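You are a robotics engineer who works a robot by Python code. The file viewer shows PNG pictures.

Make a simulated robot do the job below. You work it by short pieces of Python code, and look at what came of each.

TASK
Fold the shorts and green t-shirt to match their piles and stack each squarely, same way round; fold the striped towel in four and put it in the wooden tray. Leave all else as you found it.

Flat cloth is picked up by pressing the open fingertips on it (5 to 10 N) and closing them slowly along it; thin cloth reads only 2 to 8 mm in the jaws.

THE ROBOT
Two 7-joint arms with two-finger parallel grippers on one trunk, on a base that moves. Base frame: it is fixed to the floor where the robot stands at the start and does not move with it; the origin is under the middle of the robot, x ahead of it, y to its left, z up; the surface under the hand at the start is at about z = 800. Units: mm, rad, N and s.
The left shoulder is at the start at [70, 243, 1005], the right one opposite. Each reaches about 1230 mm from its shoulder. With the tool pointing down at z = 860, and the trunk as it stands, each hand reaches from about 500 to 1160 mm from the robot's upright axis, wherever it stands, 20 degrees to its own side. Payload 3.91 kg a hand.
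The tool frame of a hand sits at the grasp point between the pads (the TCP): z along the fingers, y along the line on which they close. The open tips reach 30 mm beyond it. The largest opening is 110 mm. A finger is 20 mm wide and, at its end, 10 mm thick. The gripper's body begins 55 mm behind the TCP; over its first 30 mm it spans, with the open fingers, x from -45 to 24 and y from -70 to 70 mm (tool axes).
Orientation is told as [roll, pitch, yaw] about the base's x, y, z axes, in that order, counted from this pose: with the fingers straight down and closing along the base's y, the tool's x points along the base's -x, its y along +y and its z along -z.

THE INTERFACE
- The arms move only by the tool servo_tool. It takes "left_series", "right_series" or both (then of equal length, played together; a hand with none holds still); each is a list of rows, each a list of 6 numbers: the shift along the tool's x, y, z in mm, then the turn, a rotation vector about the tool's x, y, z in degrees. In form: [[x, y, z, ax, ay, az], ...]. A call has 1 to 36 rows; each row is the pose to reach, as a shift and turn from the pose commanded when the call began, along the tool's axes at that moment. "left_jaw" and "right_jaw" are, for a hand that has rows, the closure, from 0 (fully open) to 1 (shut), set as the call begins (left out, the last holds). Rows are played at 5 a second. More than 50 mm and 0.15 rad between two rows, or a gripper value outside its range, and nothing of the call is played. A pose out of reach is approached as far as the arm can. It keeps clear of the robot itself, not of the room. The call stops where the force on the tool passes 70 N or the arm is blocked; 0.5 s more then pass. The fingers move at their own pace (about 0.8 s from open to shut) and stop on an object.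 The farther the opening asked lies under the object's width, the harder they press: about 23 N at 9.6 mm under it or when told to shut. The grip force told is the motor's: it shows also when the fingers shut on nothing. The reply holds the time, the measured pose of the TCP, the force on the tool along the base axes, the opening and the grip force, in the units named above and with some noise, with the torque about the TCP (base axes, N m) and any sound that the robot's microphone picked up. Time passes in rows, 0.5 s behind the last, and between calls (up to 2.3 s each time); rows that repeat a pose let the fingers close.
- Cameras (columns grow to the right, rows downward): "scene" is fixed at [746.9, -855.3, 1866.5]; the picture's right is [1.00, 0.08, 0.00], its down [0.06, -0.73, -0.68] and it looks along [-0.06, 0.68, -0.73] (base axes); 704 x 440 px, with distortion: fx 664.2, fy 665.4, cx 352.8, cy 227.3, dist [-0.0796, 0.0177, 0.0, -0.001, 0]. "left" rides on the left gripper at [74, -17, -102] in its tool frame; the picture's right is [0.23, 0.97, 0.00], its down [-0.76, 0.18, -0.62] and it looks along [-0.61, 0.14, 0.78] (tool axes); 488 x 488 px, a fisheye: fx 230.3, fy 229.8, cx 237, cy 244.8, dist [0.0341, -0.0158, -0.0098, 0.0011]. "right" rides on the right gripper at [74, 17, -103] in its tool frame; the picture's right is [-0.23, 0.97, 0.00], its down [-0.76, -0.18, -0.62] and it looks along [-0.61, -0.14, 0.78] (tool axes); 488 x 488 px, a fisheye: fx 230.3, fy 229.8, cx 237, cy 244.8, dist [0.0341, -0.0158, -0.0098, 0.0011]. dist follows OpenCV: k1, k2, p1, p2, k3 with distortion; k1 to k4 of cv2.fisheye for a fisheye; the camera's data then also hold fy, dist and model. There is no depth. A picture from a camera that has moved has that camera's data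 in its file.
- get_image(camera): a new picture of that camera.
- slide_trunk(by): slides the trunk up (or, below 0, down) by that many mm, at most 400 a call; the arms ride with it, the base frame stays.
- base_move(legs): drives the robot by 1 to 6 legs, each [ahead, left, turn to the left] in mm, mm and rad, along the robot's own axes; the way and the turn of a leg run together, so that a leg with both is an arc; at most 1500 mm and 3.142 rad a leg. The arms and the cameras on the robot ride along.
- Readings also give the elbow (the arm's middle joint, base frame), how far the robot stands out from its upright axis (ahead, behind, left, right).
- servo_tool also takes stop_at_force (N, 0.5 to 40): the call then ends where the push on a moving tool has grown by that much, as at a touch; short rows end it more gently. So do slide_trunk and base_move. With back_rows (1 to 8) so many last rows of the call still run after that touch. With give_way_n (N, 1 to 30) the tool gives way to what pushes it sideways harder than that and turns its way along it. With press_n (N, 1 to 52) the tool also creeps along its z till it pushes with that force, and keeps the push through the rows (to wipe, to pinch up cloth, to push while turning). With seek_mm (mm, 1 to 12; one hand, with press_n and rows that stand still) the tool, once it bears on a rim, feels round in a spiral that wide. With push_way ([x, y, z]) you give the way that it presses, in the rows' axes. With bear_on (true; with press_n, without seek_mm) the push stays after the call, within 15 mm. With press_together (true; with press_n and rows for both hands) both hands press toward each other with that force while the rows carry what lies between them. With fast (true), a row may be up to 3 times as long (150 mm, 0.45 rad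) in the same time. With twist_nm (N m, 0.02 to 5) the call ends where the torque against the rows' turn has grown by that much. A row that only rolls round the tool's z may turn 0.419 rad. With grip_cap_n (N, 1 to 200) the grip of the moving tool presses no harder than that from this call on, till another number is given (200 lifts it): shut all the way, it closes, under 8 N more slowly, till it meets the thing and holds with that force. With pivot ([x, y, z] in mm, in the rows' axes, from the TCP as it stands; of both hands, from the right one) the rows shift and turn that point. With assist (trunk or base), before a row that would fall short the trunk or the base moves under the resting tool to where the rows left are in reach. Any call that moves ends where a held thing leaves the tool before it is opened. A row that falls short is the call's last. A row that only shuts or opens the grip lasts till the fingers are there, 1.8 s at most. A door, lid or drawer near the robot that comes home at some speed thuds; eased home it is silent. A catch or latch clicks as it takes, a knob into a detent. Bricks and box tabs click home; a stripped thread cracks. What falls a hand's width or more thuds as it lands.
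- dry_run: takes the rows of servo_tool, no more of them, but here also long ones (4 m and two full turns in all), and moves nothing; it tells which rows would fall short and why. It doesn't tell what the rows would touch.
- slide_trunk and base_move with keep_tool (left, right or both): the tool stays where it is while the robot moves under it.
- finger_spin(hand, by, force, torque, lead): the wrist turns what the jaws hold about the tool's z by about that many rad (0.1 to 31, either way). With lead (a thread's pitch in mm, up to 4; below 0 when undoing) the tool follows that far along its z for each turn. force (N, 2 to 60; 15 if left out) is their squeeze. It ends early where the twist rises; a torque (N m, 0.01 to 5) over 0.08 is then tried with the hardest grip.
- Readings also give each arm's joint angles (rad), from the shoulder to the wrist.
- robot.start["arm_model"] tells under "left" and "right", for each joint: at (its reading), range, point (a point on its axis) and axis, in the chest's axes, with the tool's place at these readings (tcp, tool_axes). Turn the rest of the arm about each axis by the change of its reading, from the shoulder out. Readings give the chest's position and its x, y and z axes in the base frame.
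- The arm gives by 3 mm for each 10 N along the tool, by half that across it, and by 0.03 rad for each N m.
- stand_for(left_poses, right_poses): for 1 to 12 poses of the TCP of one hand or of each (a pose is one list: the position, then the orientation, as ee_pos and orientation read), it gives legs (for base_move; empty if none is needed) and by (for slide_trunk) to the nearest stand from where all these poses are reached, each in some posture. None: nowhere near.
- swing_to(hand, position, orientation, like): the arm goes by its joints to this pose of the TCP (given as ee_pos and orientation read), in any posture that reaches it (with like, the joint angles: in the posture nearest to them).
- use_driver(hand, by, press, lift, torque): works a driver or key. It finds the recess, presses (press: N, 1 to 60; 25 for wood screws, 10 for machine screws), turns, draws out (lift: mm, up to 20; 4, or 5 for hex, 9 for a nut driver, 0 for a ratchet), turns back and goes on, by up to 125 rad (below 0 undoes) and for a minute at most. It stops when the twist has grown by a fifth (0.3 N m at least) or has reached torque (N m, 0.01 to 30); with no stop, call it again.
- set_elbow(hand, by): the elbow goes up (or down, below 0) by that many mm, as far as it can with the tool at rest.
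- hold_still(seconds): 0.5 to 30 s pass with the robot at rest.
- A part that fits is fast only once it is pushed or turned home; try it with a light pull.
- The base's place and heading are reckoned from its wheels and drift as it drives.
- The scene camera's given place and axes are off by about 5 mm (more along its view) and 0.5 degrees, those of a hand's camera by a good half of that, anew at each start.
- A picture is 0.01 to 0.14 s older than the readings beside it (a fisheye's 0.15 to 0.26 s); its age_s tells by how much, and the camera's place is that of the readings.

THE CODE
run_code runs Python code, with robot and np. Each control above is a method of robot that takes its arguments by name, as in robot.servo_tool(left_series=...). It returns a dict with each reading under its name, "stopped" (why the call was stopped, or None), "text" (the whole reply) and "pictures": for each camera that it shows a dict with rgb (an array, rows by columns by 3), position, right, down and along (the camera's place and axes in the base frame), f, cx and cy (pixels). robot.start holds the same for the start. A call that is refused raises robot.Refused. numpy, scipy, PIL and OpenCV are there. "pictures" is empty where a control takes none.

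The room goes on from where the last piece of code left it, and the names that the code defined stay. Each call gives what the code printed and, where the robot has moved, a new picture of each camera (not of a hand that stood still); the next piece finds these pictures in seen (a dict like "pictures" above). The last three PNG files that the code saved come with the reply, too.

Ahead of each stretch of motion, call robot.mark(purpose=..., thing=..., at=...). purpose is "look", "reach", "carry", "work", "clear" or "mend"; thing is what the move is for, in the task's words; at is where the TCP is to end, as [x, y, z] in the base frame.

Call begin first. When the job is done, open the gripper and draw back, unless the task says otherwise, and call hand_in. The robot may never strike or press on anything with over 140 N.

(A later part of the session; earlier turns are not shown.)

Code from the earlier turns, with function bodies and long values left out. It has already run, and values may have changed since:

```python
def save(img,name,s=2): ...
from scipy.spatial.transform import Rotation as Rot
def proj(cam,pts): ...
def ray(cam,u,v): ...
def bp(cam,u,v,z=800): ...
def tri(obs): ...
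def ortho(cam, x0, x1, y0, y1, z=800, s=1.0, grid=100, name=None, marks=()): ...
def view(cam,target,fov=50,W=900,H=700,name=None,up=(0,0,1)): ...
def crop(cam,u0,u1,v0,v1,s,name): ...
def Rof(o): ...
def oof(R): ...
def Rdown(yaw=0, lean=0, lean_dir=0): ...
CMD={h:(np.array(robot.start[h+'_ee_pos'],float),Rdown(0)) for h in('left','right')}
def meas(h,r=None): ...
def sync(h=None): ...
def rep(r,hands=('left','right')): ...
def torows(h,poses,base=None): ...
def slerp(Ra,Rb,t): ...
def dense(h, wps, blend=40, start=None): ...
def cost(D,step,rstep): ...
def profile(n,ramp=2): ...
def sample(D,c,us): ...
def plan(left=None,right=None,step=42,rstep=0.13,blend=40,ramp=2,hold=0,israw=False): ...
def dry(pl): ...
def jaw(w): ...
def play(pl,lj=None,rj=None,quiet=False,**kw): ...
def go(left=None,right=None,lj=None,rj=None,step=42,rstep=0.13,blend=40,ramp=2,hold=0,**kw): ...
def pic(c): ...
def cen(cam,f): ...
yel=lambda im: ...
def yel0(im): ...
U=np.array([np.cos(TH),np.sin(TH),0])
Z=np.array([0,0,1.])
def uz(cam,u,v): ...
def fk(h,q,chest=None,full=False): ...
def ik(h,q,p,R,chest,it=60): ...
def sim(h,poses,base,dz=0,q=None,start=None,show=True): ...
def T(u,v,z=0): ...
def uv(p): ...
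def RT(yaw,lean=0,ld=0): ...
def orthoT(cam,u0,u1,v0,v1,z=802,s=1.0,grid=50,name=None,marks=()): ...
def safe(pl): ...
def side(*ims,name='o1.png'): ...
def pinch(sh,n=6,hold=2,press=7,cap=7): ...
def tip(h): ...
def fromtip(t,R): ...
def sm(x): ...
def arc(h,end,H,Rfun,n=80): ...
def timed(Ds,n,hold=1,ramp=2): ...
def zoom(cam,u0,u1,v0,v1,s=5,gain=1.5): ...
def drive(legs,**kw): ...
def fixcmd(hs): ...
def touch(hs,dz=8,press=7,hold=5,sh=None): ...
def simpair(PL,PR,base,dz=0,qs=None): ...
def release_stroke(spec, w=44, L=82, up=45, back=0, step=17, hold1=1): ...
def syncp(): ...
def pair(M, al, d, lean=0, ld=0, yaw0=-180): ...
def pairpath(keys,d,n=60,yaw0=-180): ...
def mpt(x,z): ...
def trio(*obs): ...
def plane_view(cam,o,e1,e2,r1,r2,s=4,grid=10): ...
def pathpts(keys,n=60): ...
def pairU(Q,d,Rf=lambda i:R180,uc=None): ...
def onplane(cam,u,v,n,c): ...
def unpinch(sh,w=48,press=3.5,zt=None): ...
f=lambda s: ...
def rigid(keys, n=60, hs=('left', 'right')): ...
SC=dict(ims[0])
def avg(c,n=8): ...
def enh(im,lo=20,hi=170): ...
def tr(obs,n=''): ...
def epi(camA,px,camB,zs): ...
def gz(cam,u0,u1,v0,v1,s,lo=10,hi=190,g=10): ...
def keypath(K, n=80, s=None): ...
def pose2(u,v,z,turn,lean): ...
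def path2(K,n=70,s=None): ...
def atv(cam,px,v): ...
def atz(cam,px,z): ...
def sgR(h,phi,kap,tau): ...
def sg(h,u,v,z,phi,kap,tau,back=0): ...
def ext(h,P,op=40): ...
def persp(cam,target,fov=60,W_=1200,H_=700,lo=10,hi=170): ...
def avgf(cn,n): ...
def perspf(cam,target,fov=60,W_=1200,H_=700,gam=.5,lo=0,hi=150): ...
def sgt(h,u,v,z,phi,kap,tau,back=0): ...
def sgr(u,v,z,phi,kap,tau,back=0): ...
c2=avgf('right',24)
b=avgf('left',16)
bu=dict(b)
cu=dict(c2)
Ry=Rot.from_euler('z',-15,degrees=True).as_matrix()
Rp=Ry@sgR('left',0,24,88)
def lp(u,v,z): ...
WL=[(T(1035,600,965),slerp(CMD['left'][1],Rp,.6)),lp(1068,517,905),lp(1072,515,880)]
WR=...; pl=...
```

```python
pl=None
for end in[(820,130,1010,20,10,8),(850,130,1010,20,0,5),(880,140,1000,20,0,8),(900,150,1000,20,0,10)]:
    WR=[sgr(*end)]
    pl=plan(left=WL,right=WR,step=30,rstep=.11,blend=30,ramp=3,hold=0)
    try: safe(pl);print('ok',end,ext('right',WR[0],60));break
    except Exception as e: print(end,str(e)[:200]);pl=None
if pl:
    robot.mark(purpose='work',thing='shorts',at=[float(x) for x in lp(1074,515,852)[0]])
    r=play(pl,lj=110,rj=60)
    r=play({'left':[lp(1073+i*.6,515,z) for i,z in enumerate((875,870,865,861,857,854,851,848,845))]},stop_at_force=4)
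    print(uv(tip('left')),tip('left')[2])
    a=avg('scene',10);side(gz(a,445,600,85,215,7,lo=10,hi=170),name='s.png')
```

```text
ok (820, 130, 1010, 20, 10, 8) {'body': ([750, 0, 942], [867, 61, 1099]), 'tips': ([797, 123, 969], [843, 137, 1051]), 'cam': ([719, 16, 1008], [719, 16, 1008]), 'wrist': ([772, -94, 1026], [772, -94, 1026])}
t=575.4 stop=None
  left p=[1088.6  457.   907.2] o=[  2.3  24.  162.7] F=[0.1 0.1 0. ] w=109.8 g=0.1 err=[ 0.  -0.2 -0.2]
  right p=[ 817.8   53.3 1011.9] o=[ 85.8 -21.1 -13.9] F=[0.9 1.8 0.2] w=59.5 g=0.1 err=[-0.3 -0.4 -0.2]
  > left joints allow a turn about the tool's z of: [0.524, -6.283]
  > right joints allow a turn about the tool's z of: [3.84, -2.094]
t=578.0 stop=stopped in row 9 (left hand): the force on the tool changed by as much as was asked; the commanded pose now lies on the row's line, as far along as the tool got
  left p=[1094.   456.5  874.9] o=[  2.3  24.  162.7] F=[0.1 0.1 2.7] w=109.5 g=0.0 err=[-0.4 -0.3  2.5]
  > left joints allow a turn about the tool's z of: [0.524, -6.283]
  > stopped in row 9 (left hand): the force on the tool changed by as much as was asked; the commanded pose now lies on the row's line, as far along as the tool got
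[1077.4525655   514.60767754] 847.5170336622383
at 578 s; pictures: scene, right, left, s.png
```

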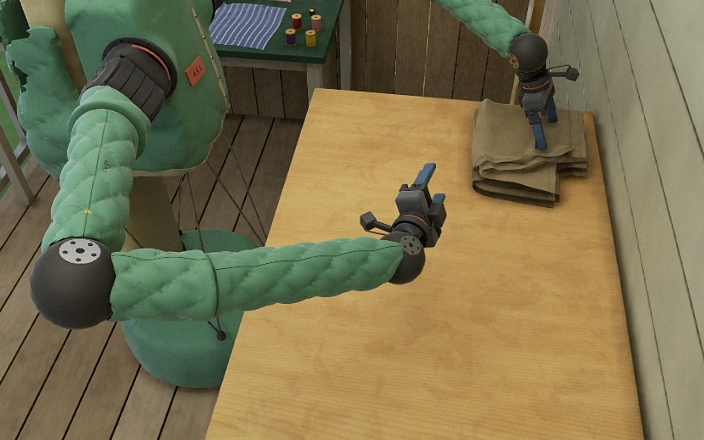

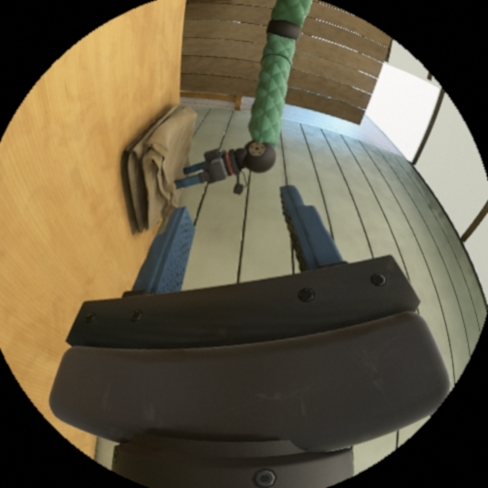

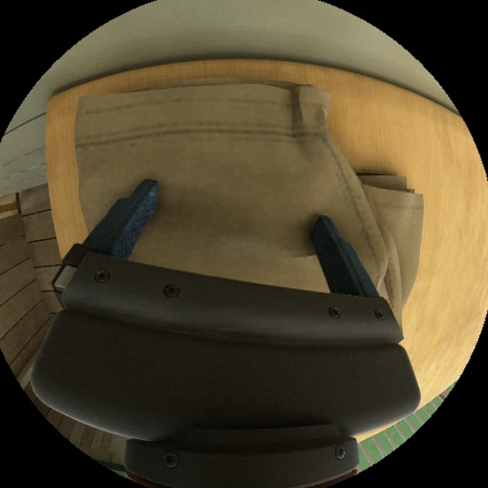

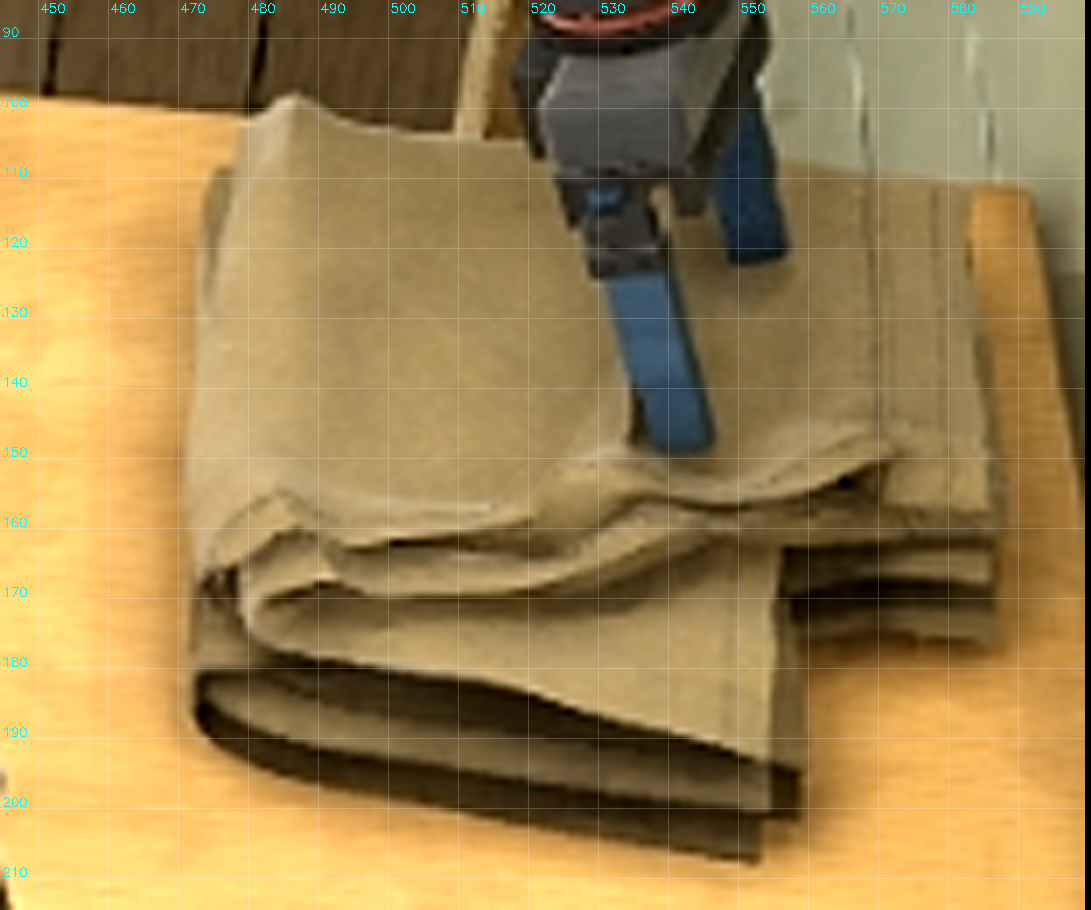

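```python
CMD['left']=(CMD['left'][0],Rp)
WL=[lp(1072,515,885),lp(960,515,970),lp(800,540,1010)]
pl=plan(left=WL,step=32,rstep=.11,blend=40,ramp=3,hold=1);safe(pl)
robot.mark(purpose='clear',thing='shorts',at=[float(x) for x in WL[-1][0]])
r=play(pl)
a=avg('scene',12);b=avgf('left',8);c2=avgf('right',8)
side(gz(a,445,600,85,215,7,lo=10,hi=170),name='s.png')
bu=dict(b);bu['rgb']=b['rgb'].astype(np.uint8)
side(enh(orthoT(bu,850,1220,280,680,z=842,s=2.4,grid=50),10,190),name='l.png')
side(perspf(c2,T(1020,450,835),50,gam=.8,lo=5,hi=170),name='r.png')
```

```text
t=581.7 stop=None
  left p=[ 818.1  498.1 1036.6] o=[  2.3  24.  162.7] F=[0.3 0.  0.2] w=109.8 g=0.0 err=[-0.4  0.3 -0.8]
  > left joints allow a turn about the tool's z of: [0.873, -5.236]
at 582 s; pictures: scene, left, s.png, l.png, r.png
```

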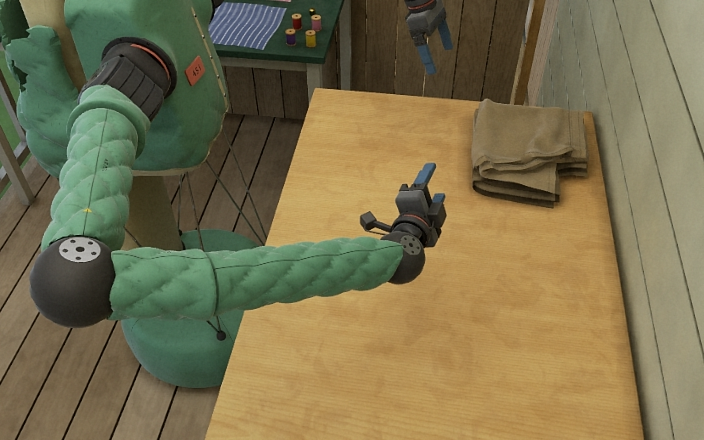

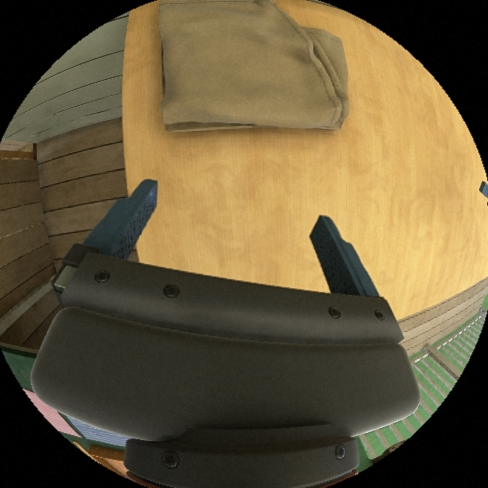

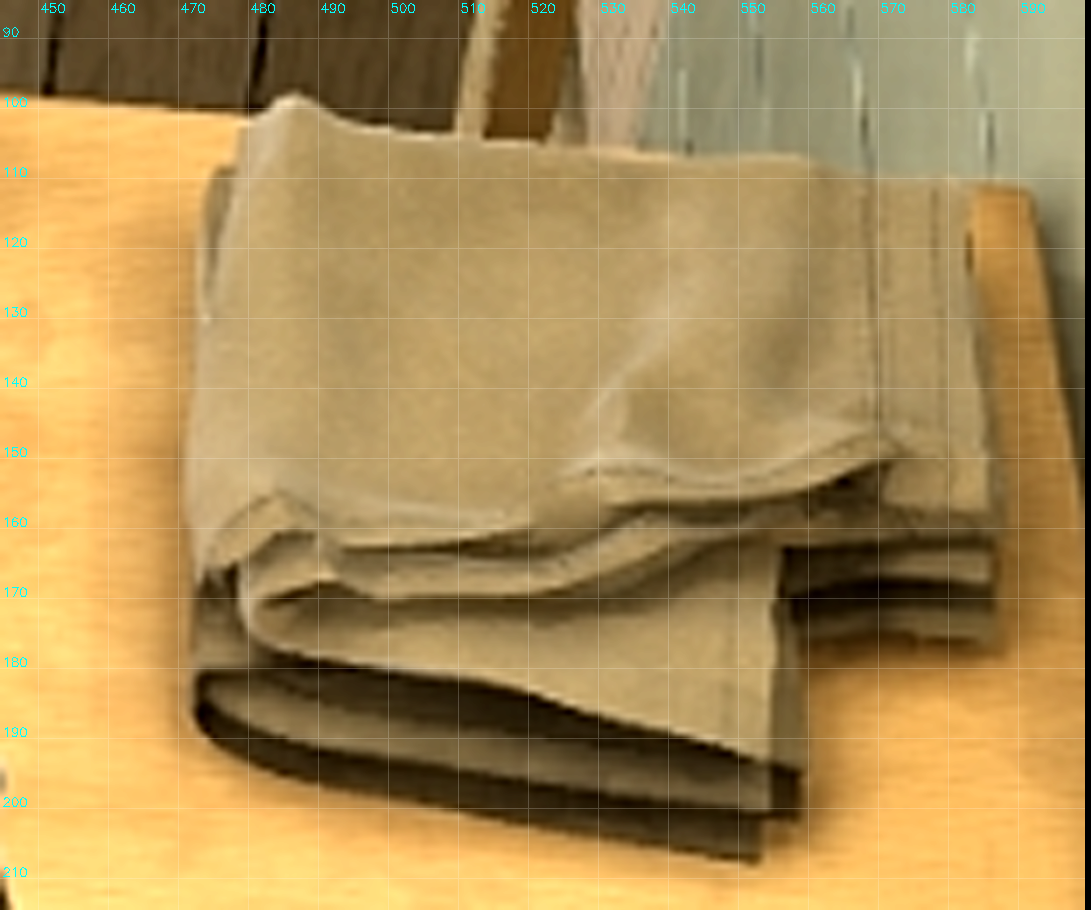

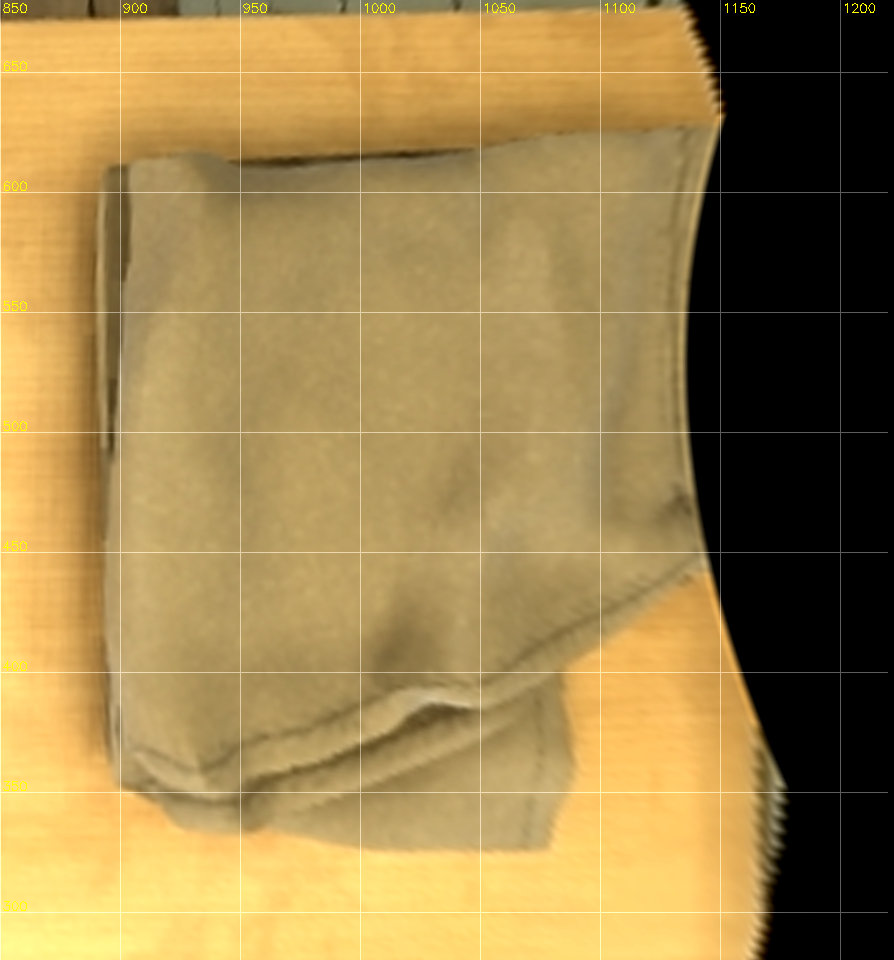

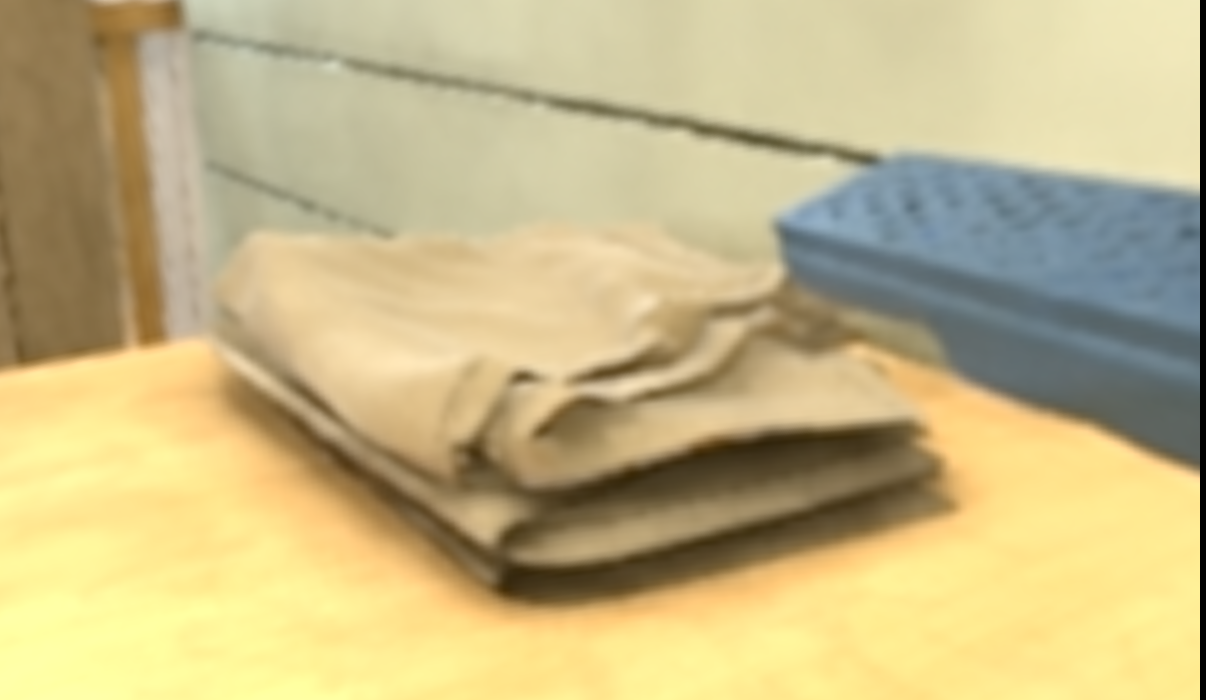

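```python
c2=avgf('right',50);a=avgf('scene',40);print(uv(c2['position']).round(),c2['position'][2].round())
side(perspf(c2,T(990,350,826),24,gam=.6,lo=15,hi=140),name='r.png')
au=dict(a);au['rgb']=a['rgb'].astype(np.uint8)
side(gz(au,465,565,150,212,12,lo=5,hi=110),name='s.png')
```

```text
[718.  15.] 1009.0
at 582 s; pictures: r.png, s.png
```

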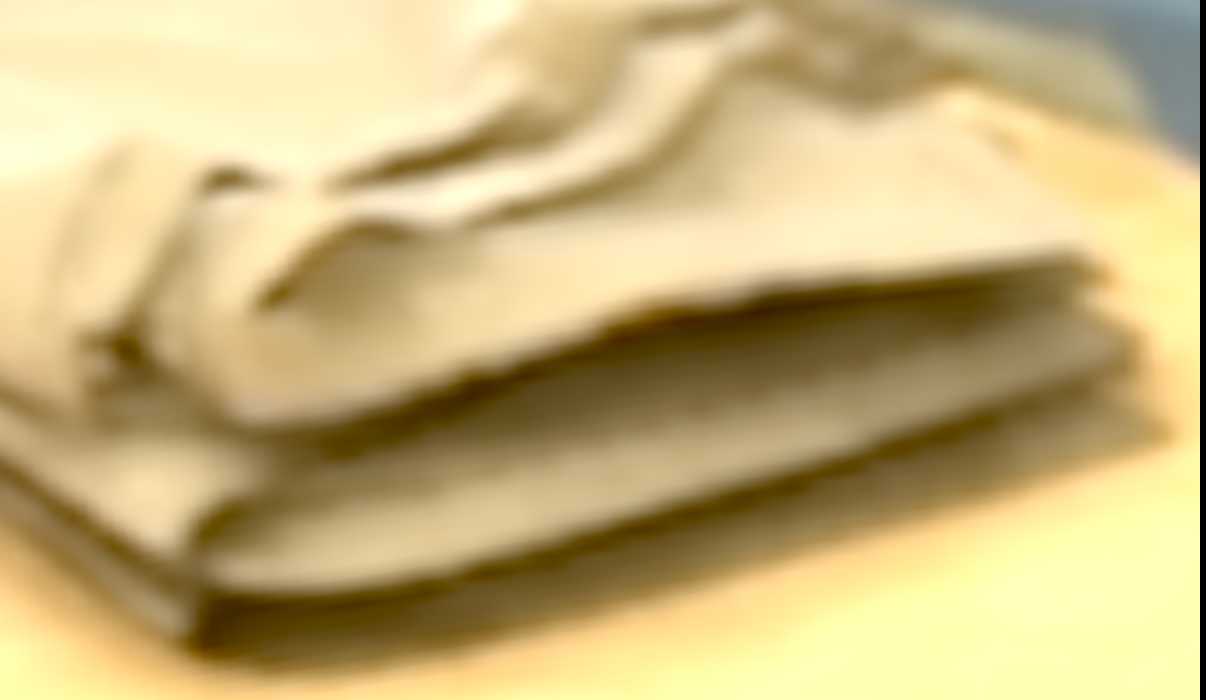

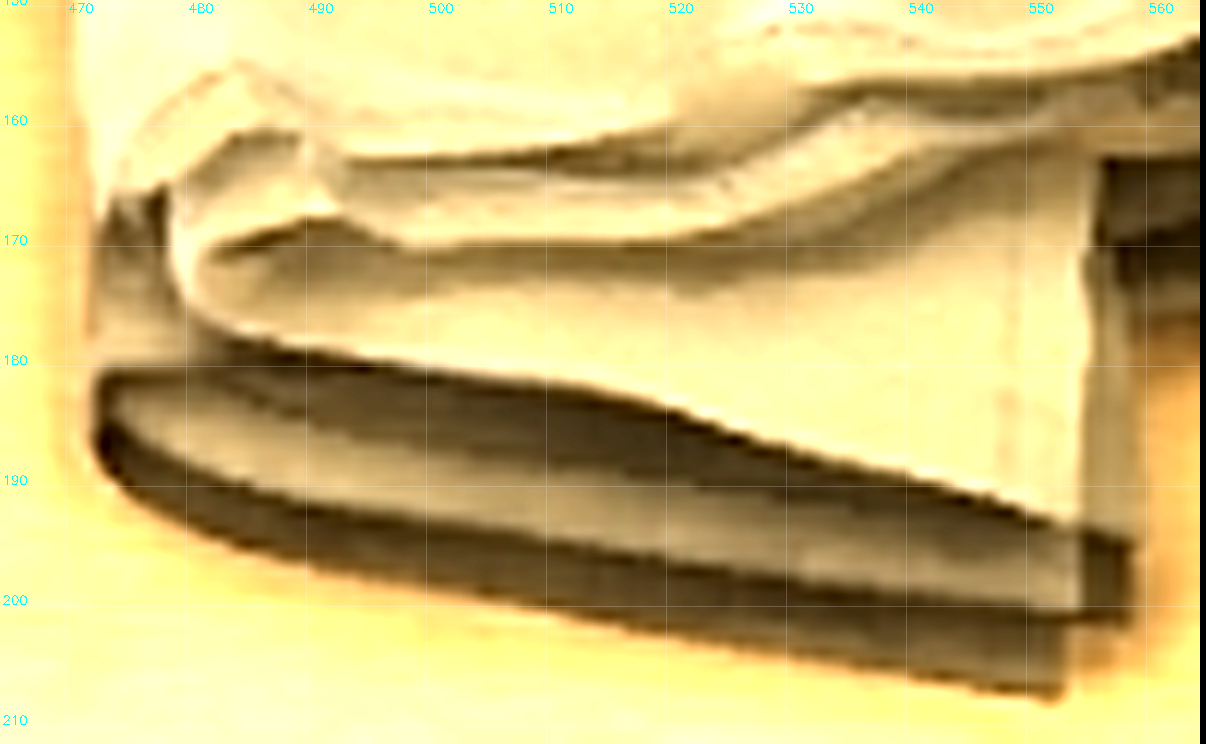

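```python
pl=None
for end in[(890,200,905,20,10,6),(890,190,905,20,0,4),(860,160,905,20,10,4)]:
    WR=[sgr(*end)]
    pl=plan(right=WR,step=32,rstep=.11,hold=1)
    try: safe(pl);print('ok',end,ext('right',WR[0],60));break
    except Exception as e: print(end,str(e)[:200]);pl=None
if pl:
    robot.mark(purpose='look',thing='shorts',at=[float(x) for x in WR[0][0]])
    r=play(pl)
    c2=avgf('right',40);print(uv(c2['position']).round(),c2['position'][2].round())
    side(perspf(c2,T(990,350,830),36,gam=.6,lo=8,hi=140),name='r.png')
```

```text
ok (890, 200, 905, 20, 10, 6) {'body': ([821, 72, 834], [938, 128, 991]), 'tips': ([867, 194, 864], [913, 206, 946]), 'cam': ([790, 85, 900], [790, 85, 900]), 'wrist': ([844, -25, 914], [844, -25, 914])}
t=584.3 stop=None
  right p=[891.9 118.7 906.2] o=[ 87.7 -20.8 -13.8] F=[0.7 1.3 0.3] w=59.5 g=0.0 err=[-0.5 -0.7  0.1]
  > right joints allow a turn about the tool's z of: [4.189, -2.094]
[789.  83.] 900.0
at 584 s; pictures: scene, right, r.png
```

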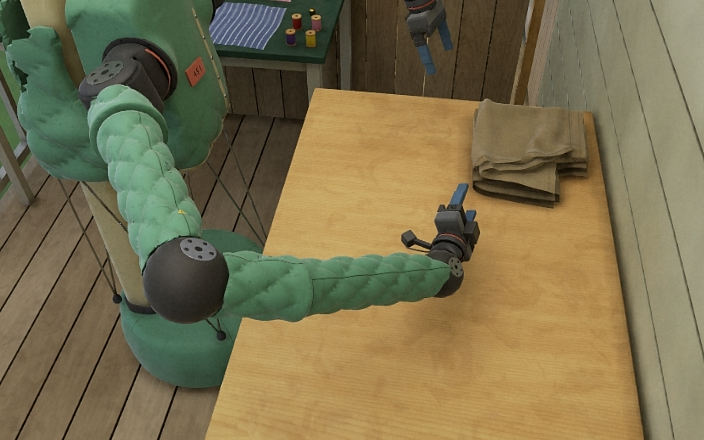

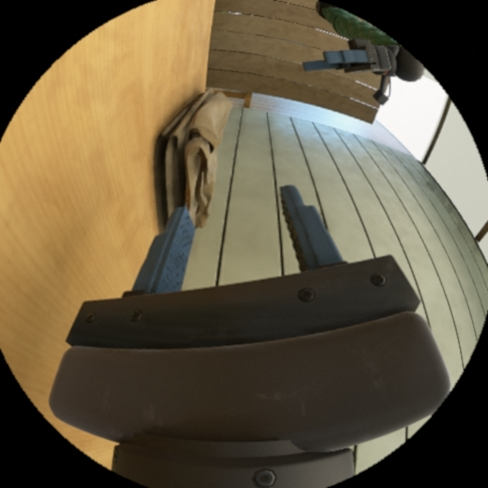

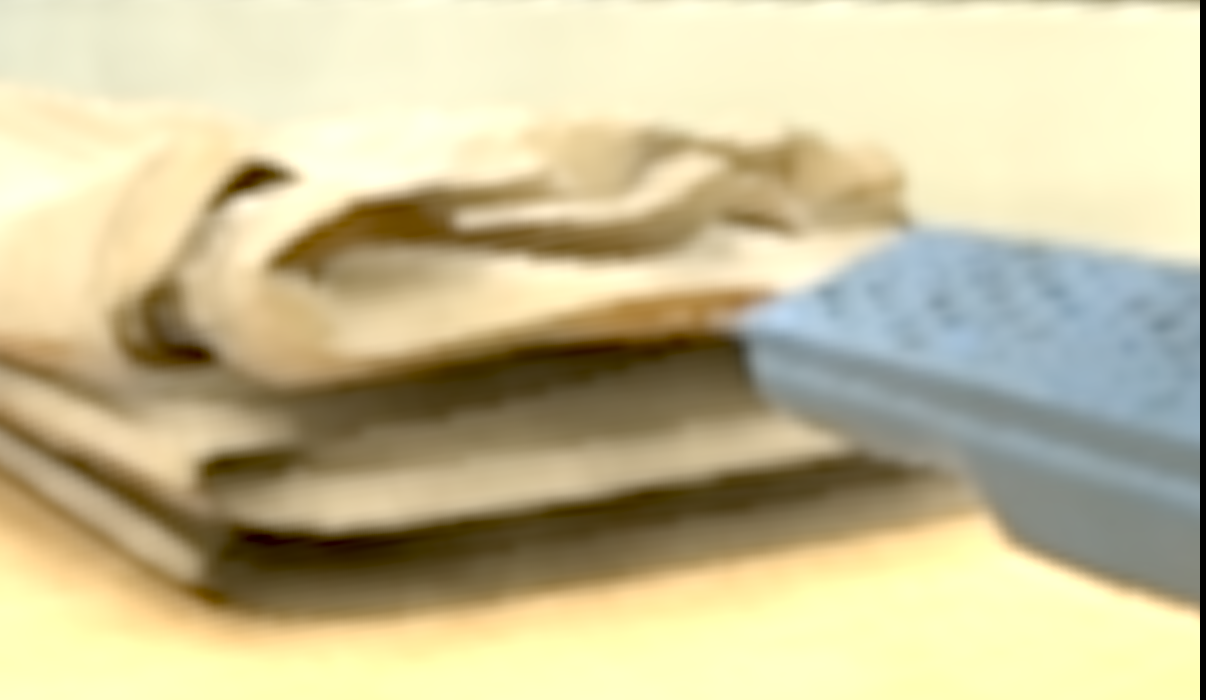

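```python
WR=[sgr(820,130,1010,20,10,8)]
pl=plan(right=WR,step=34,rstep=.11,hold=1);safe(pl)
robot.mark(purpose='clear',thing='shorts',at=[float(x) for x in WR[0][0]])
r=play(pl,rj=110)
a=avg('scene',8);side(zoom(SC,455,600,90,215,4,1.4),zoom(a,455,600,90,215,4,1.4),name='s.png')
```

```text
t=586.1 stop=None
  right p=[ 816.7   52.1 1012. ] o=[ 85.7 -21.2 -14.1] F=[0.6 1.5 0.2] w=110.0 g=0.0 err=[-1.4 -1.6 -0.1]
  > right joints allow a turn about the tool's z of: [3.84, -2.094]
at 586 s; pictures: scene, right, s.png
```

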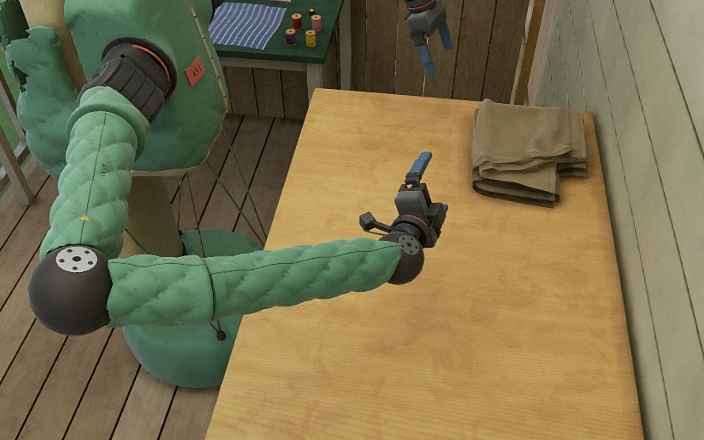

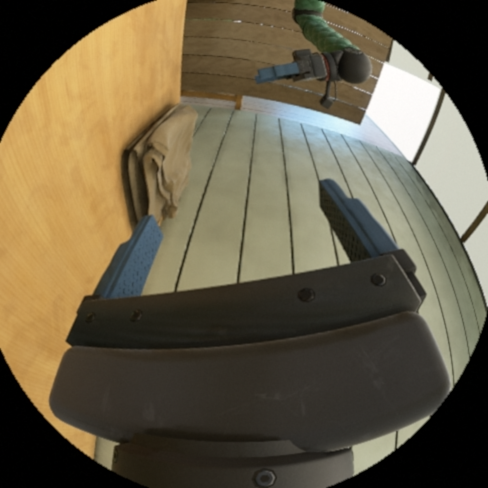

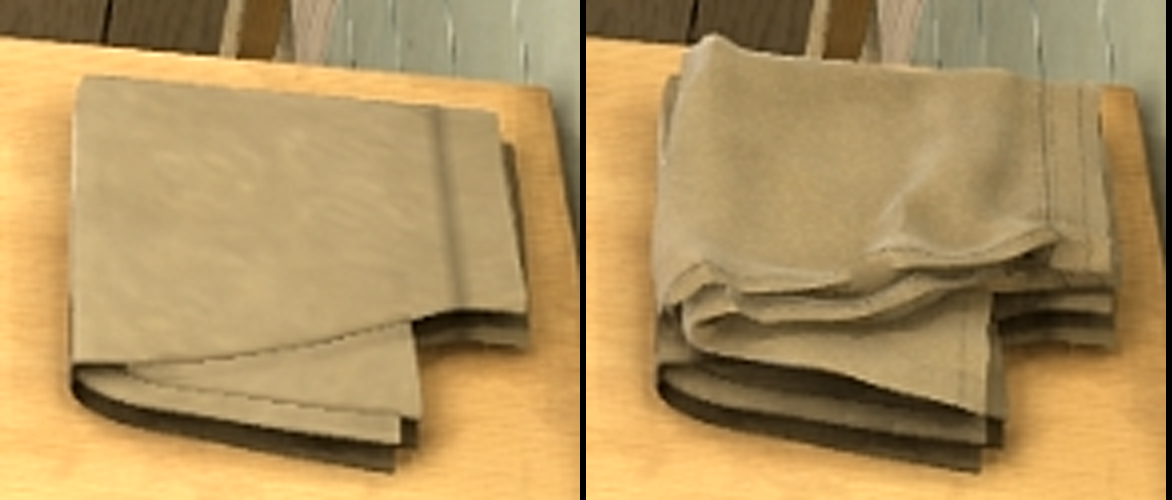

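Request:
hand_in()

```text
Handed in.
```

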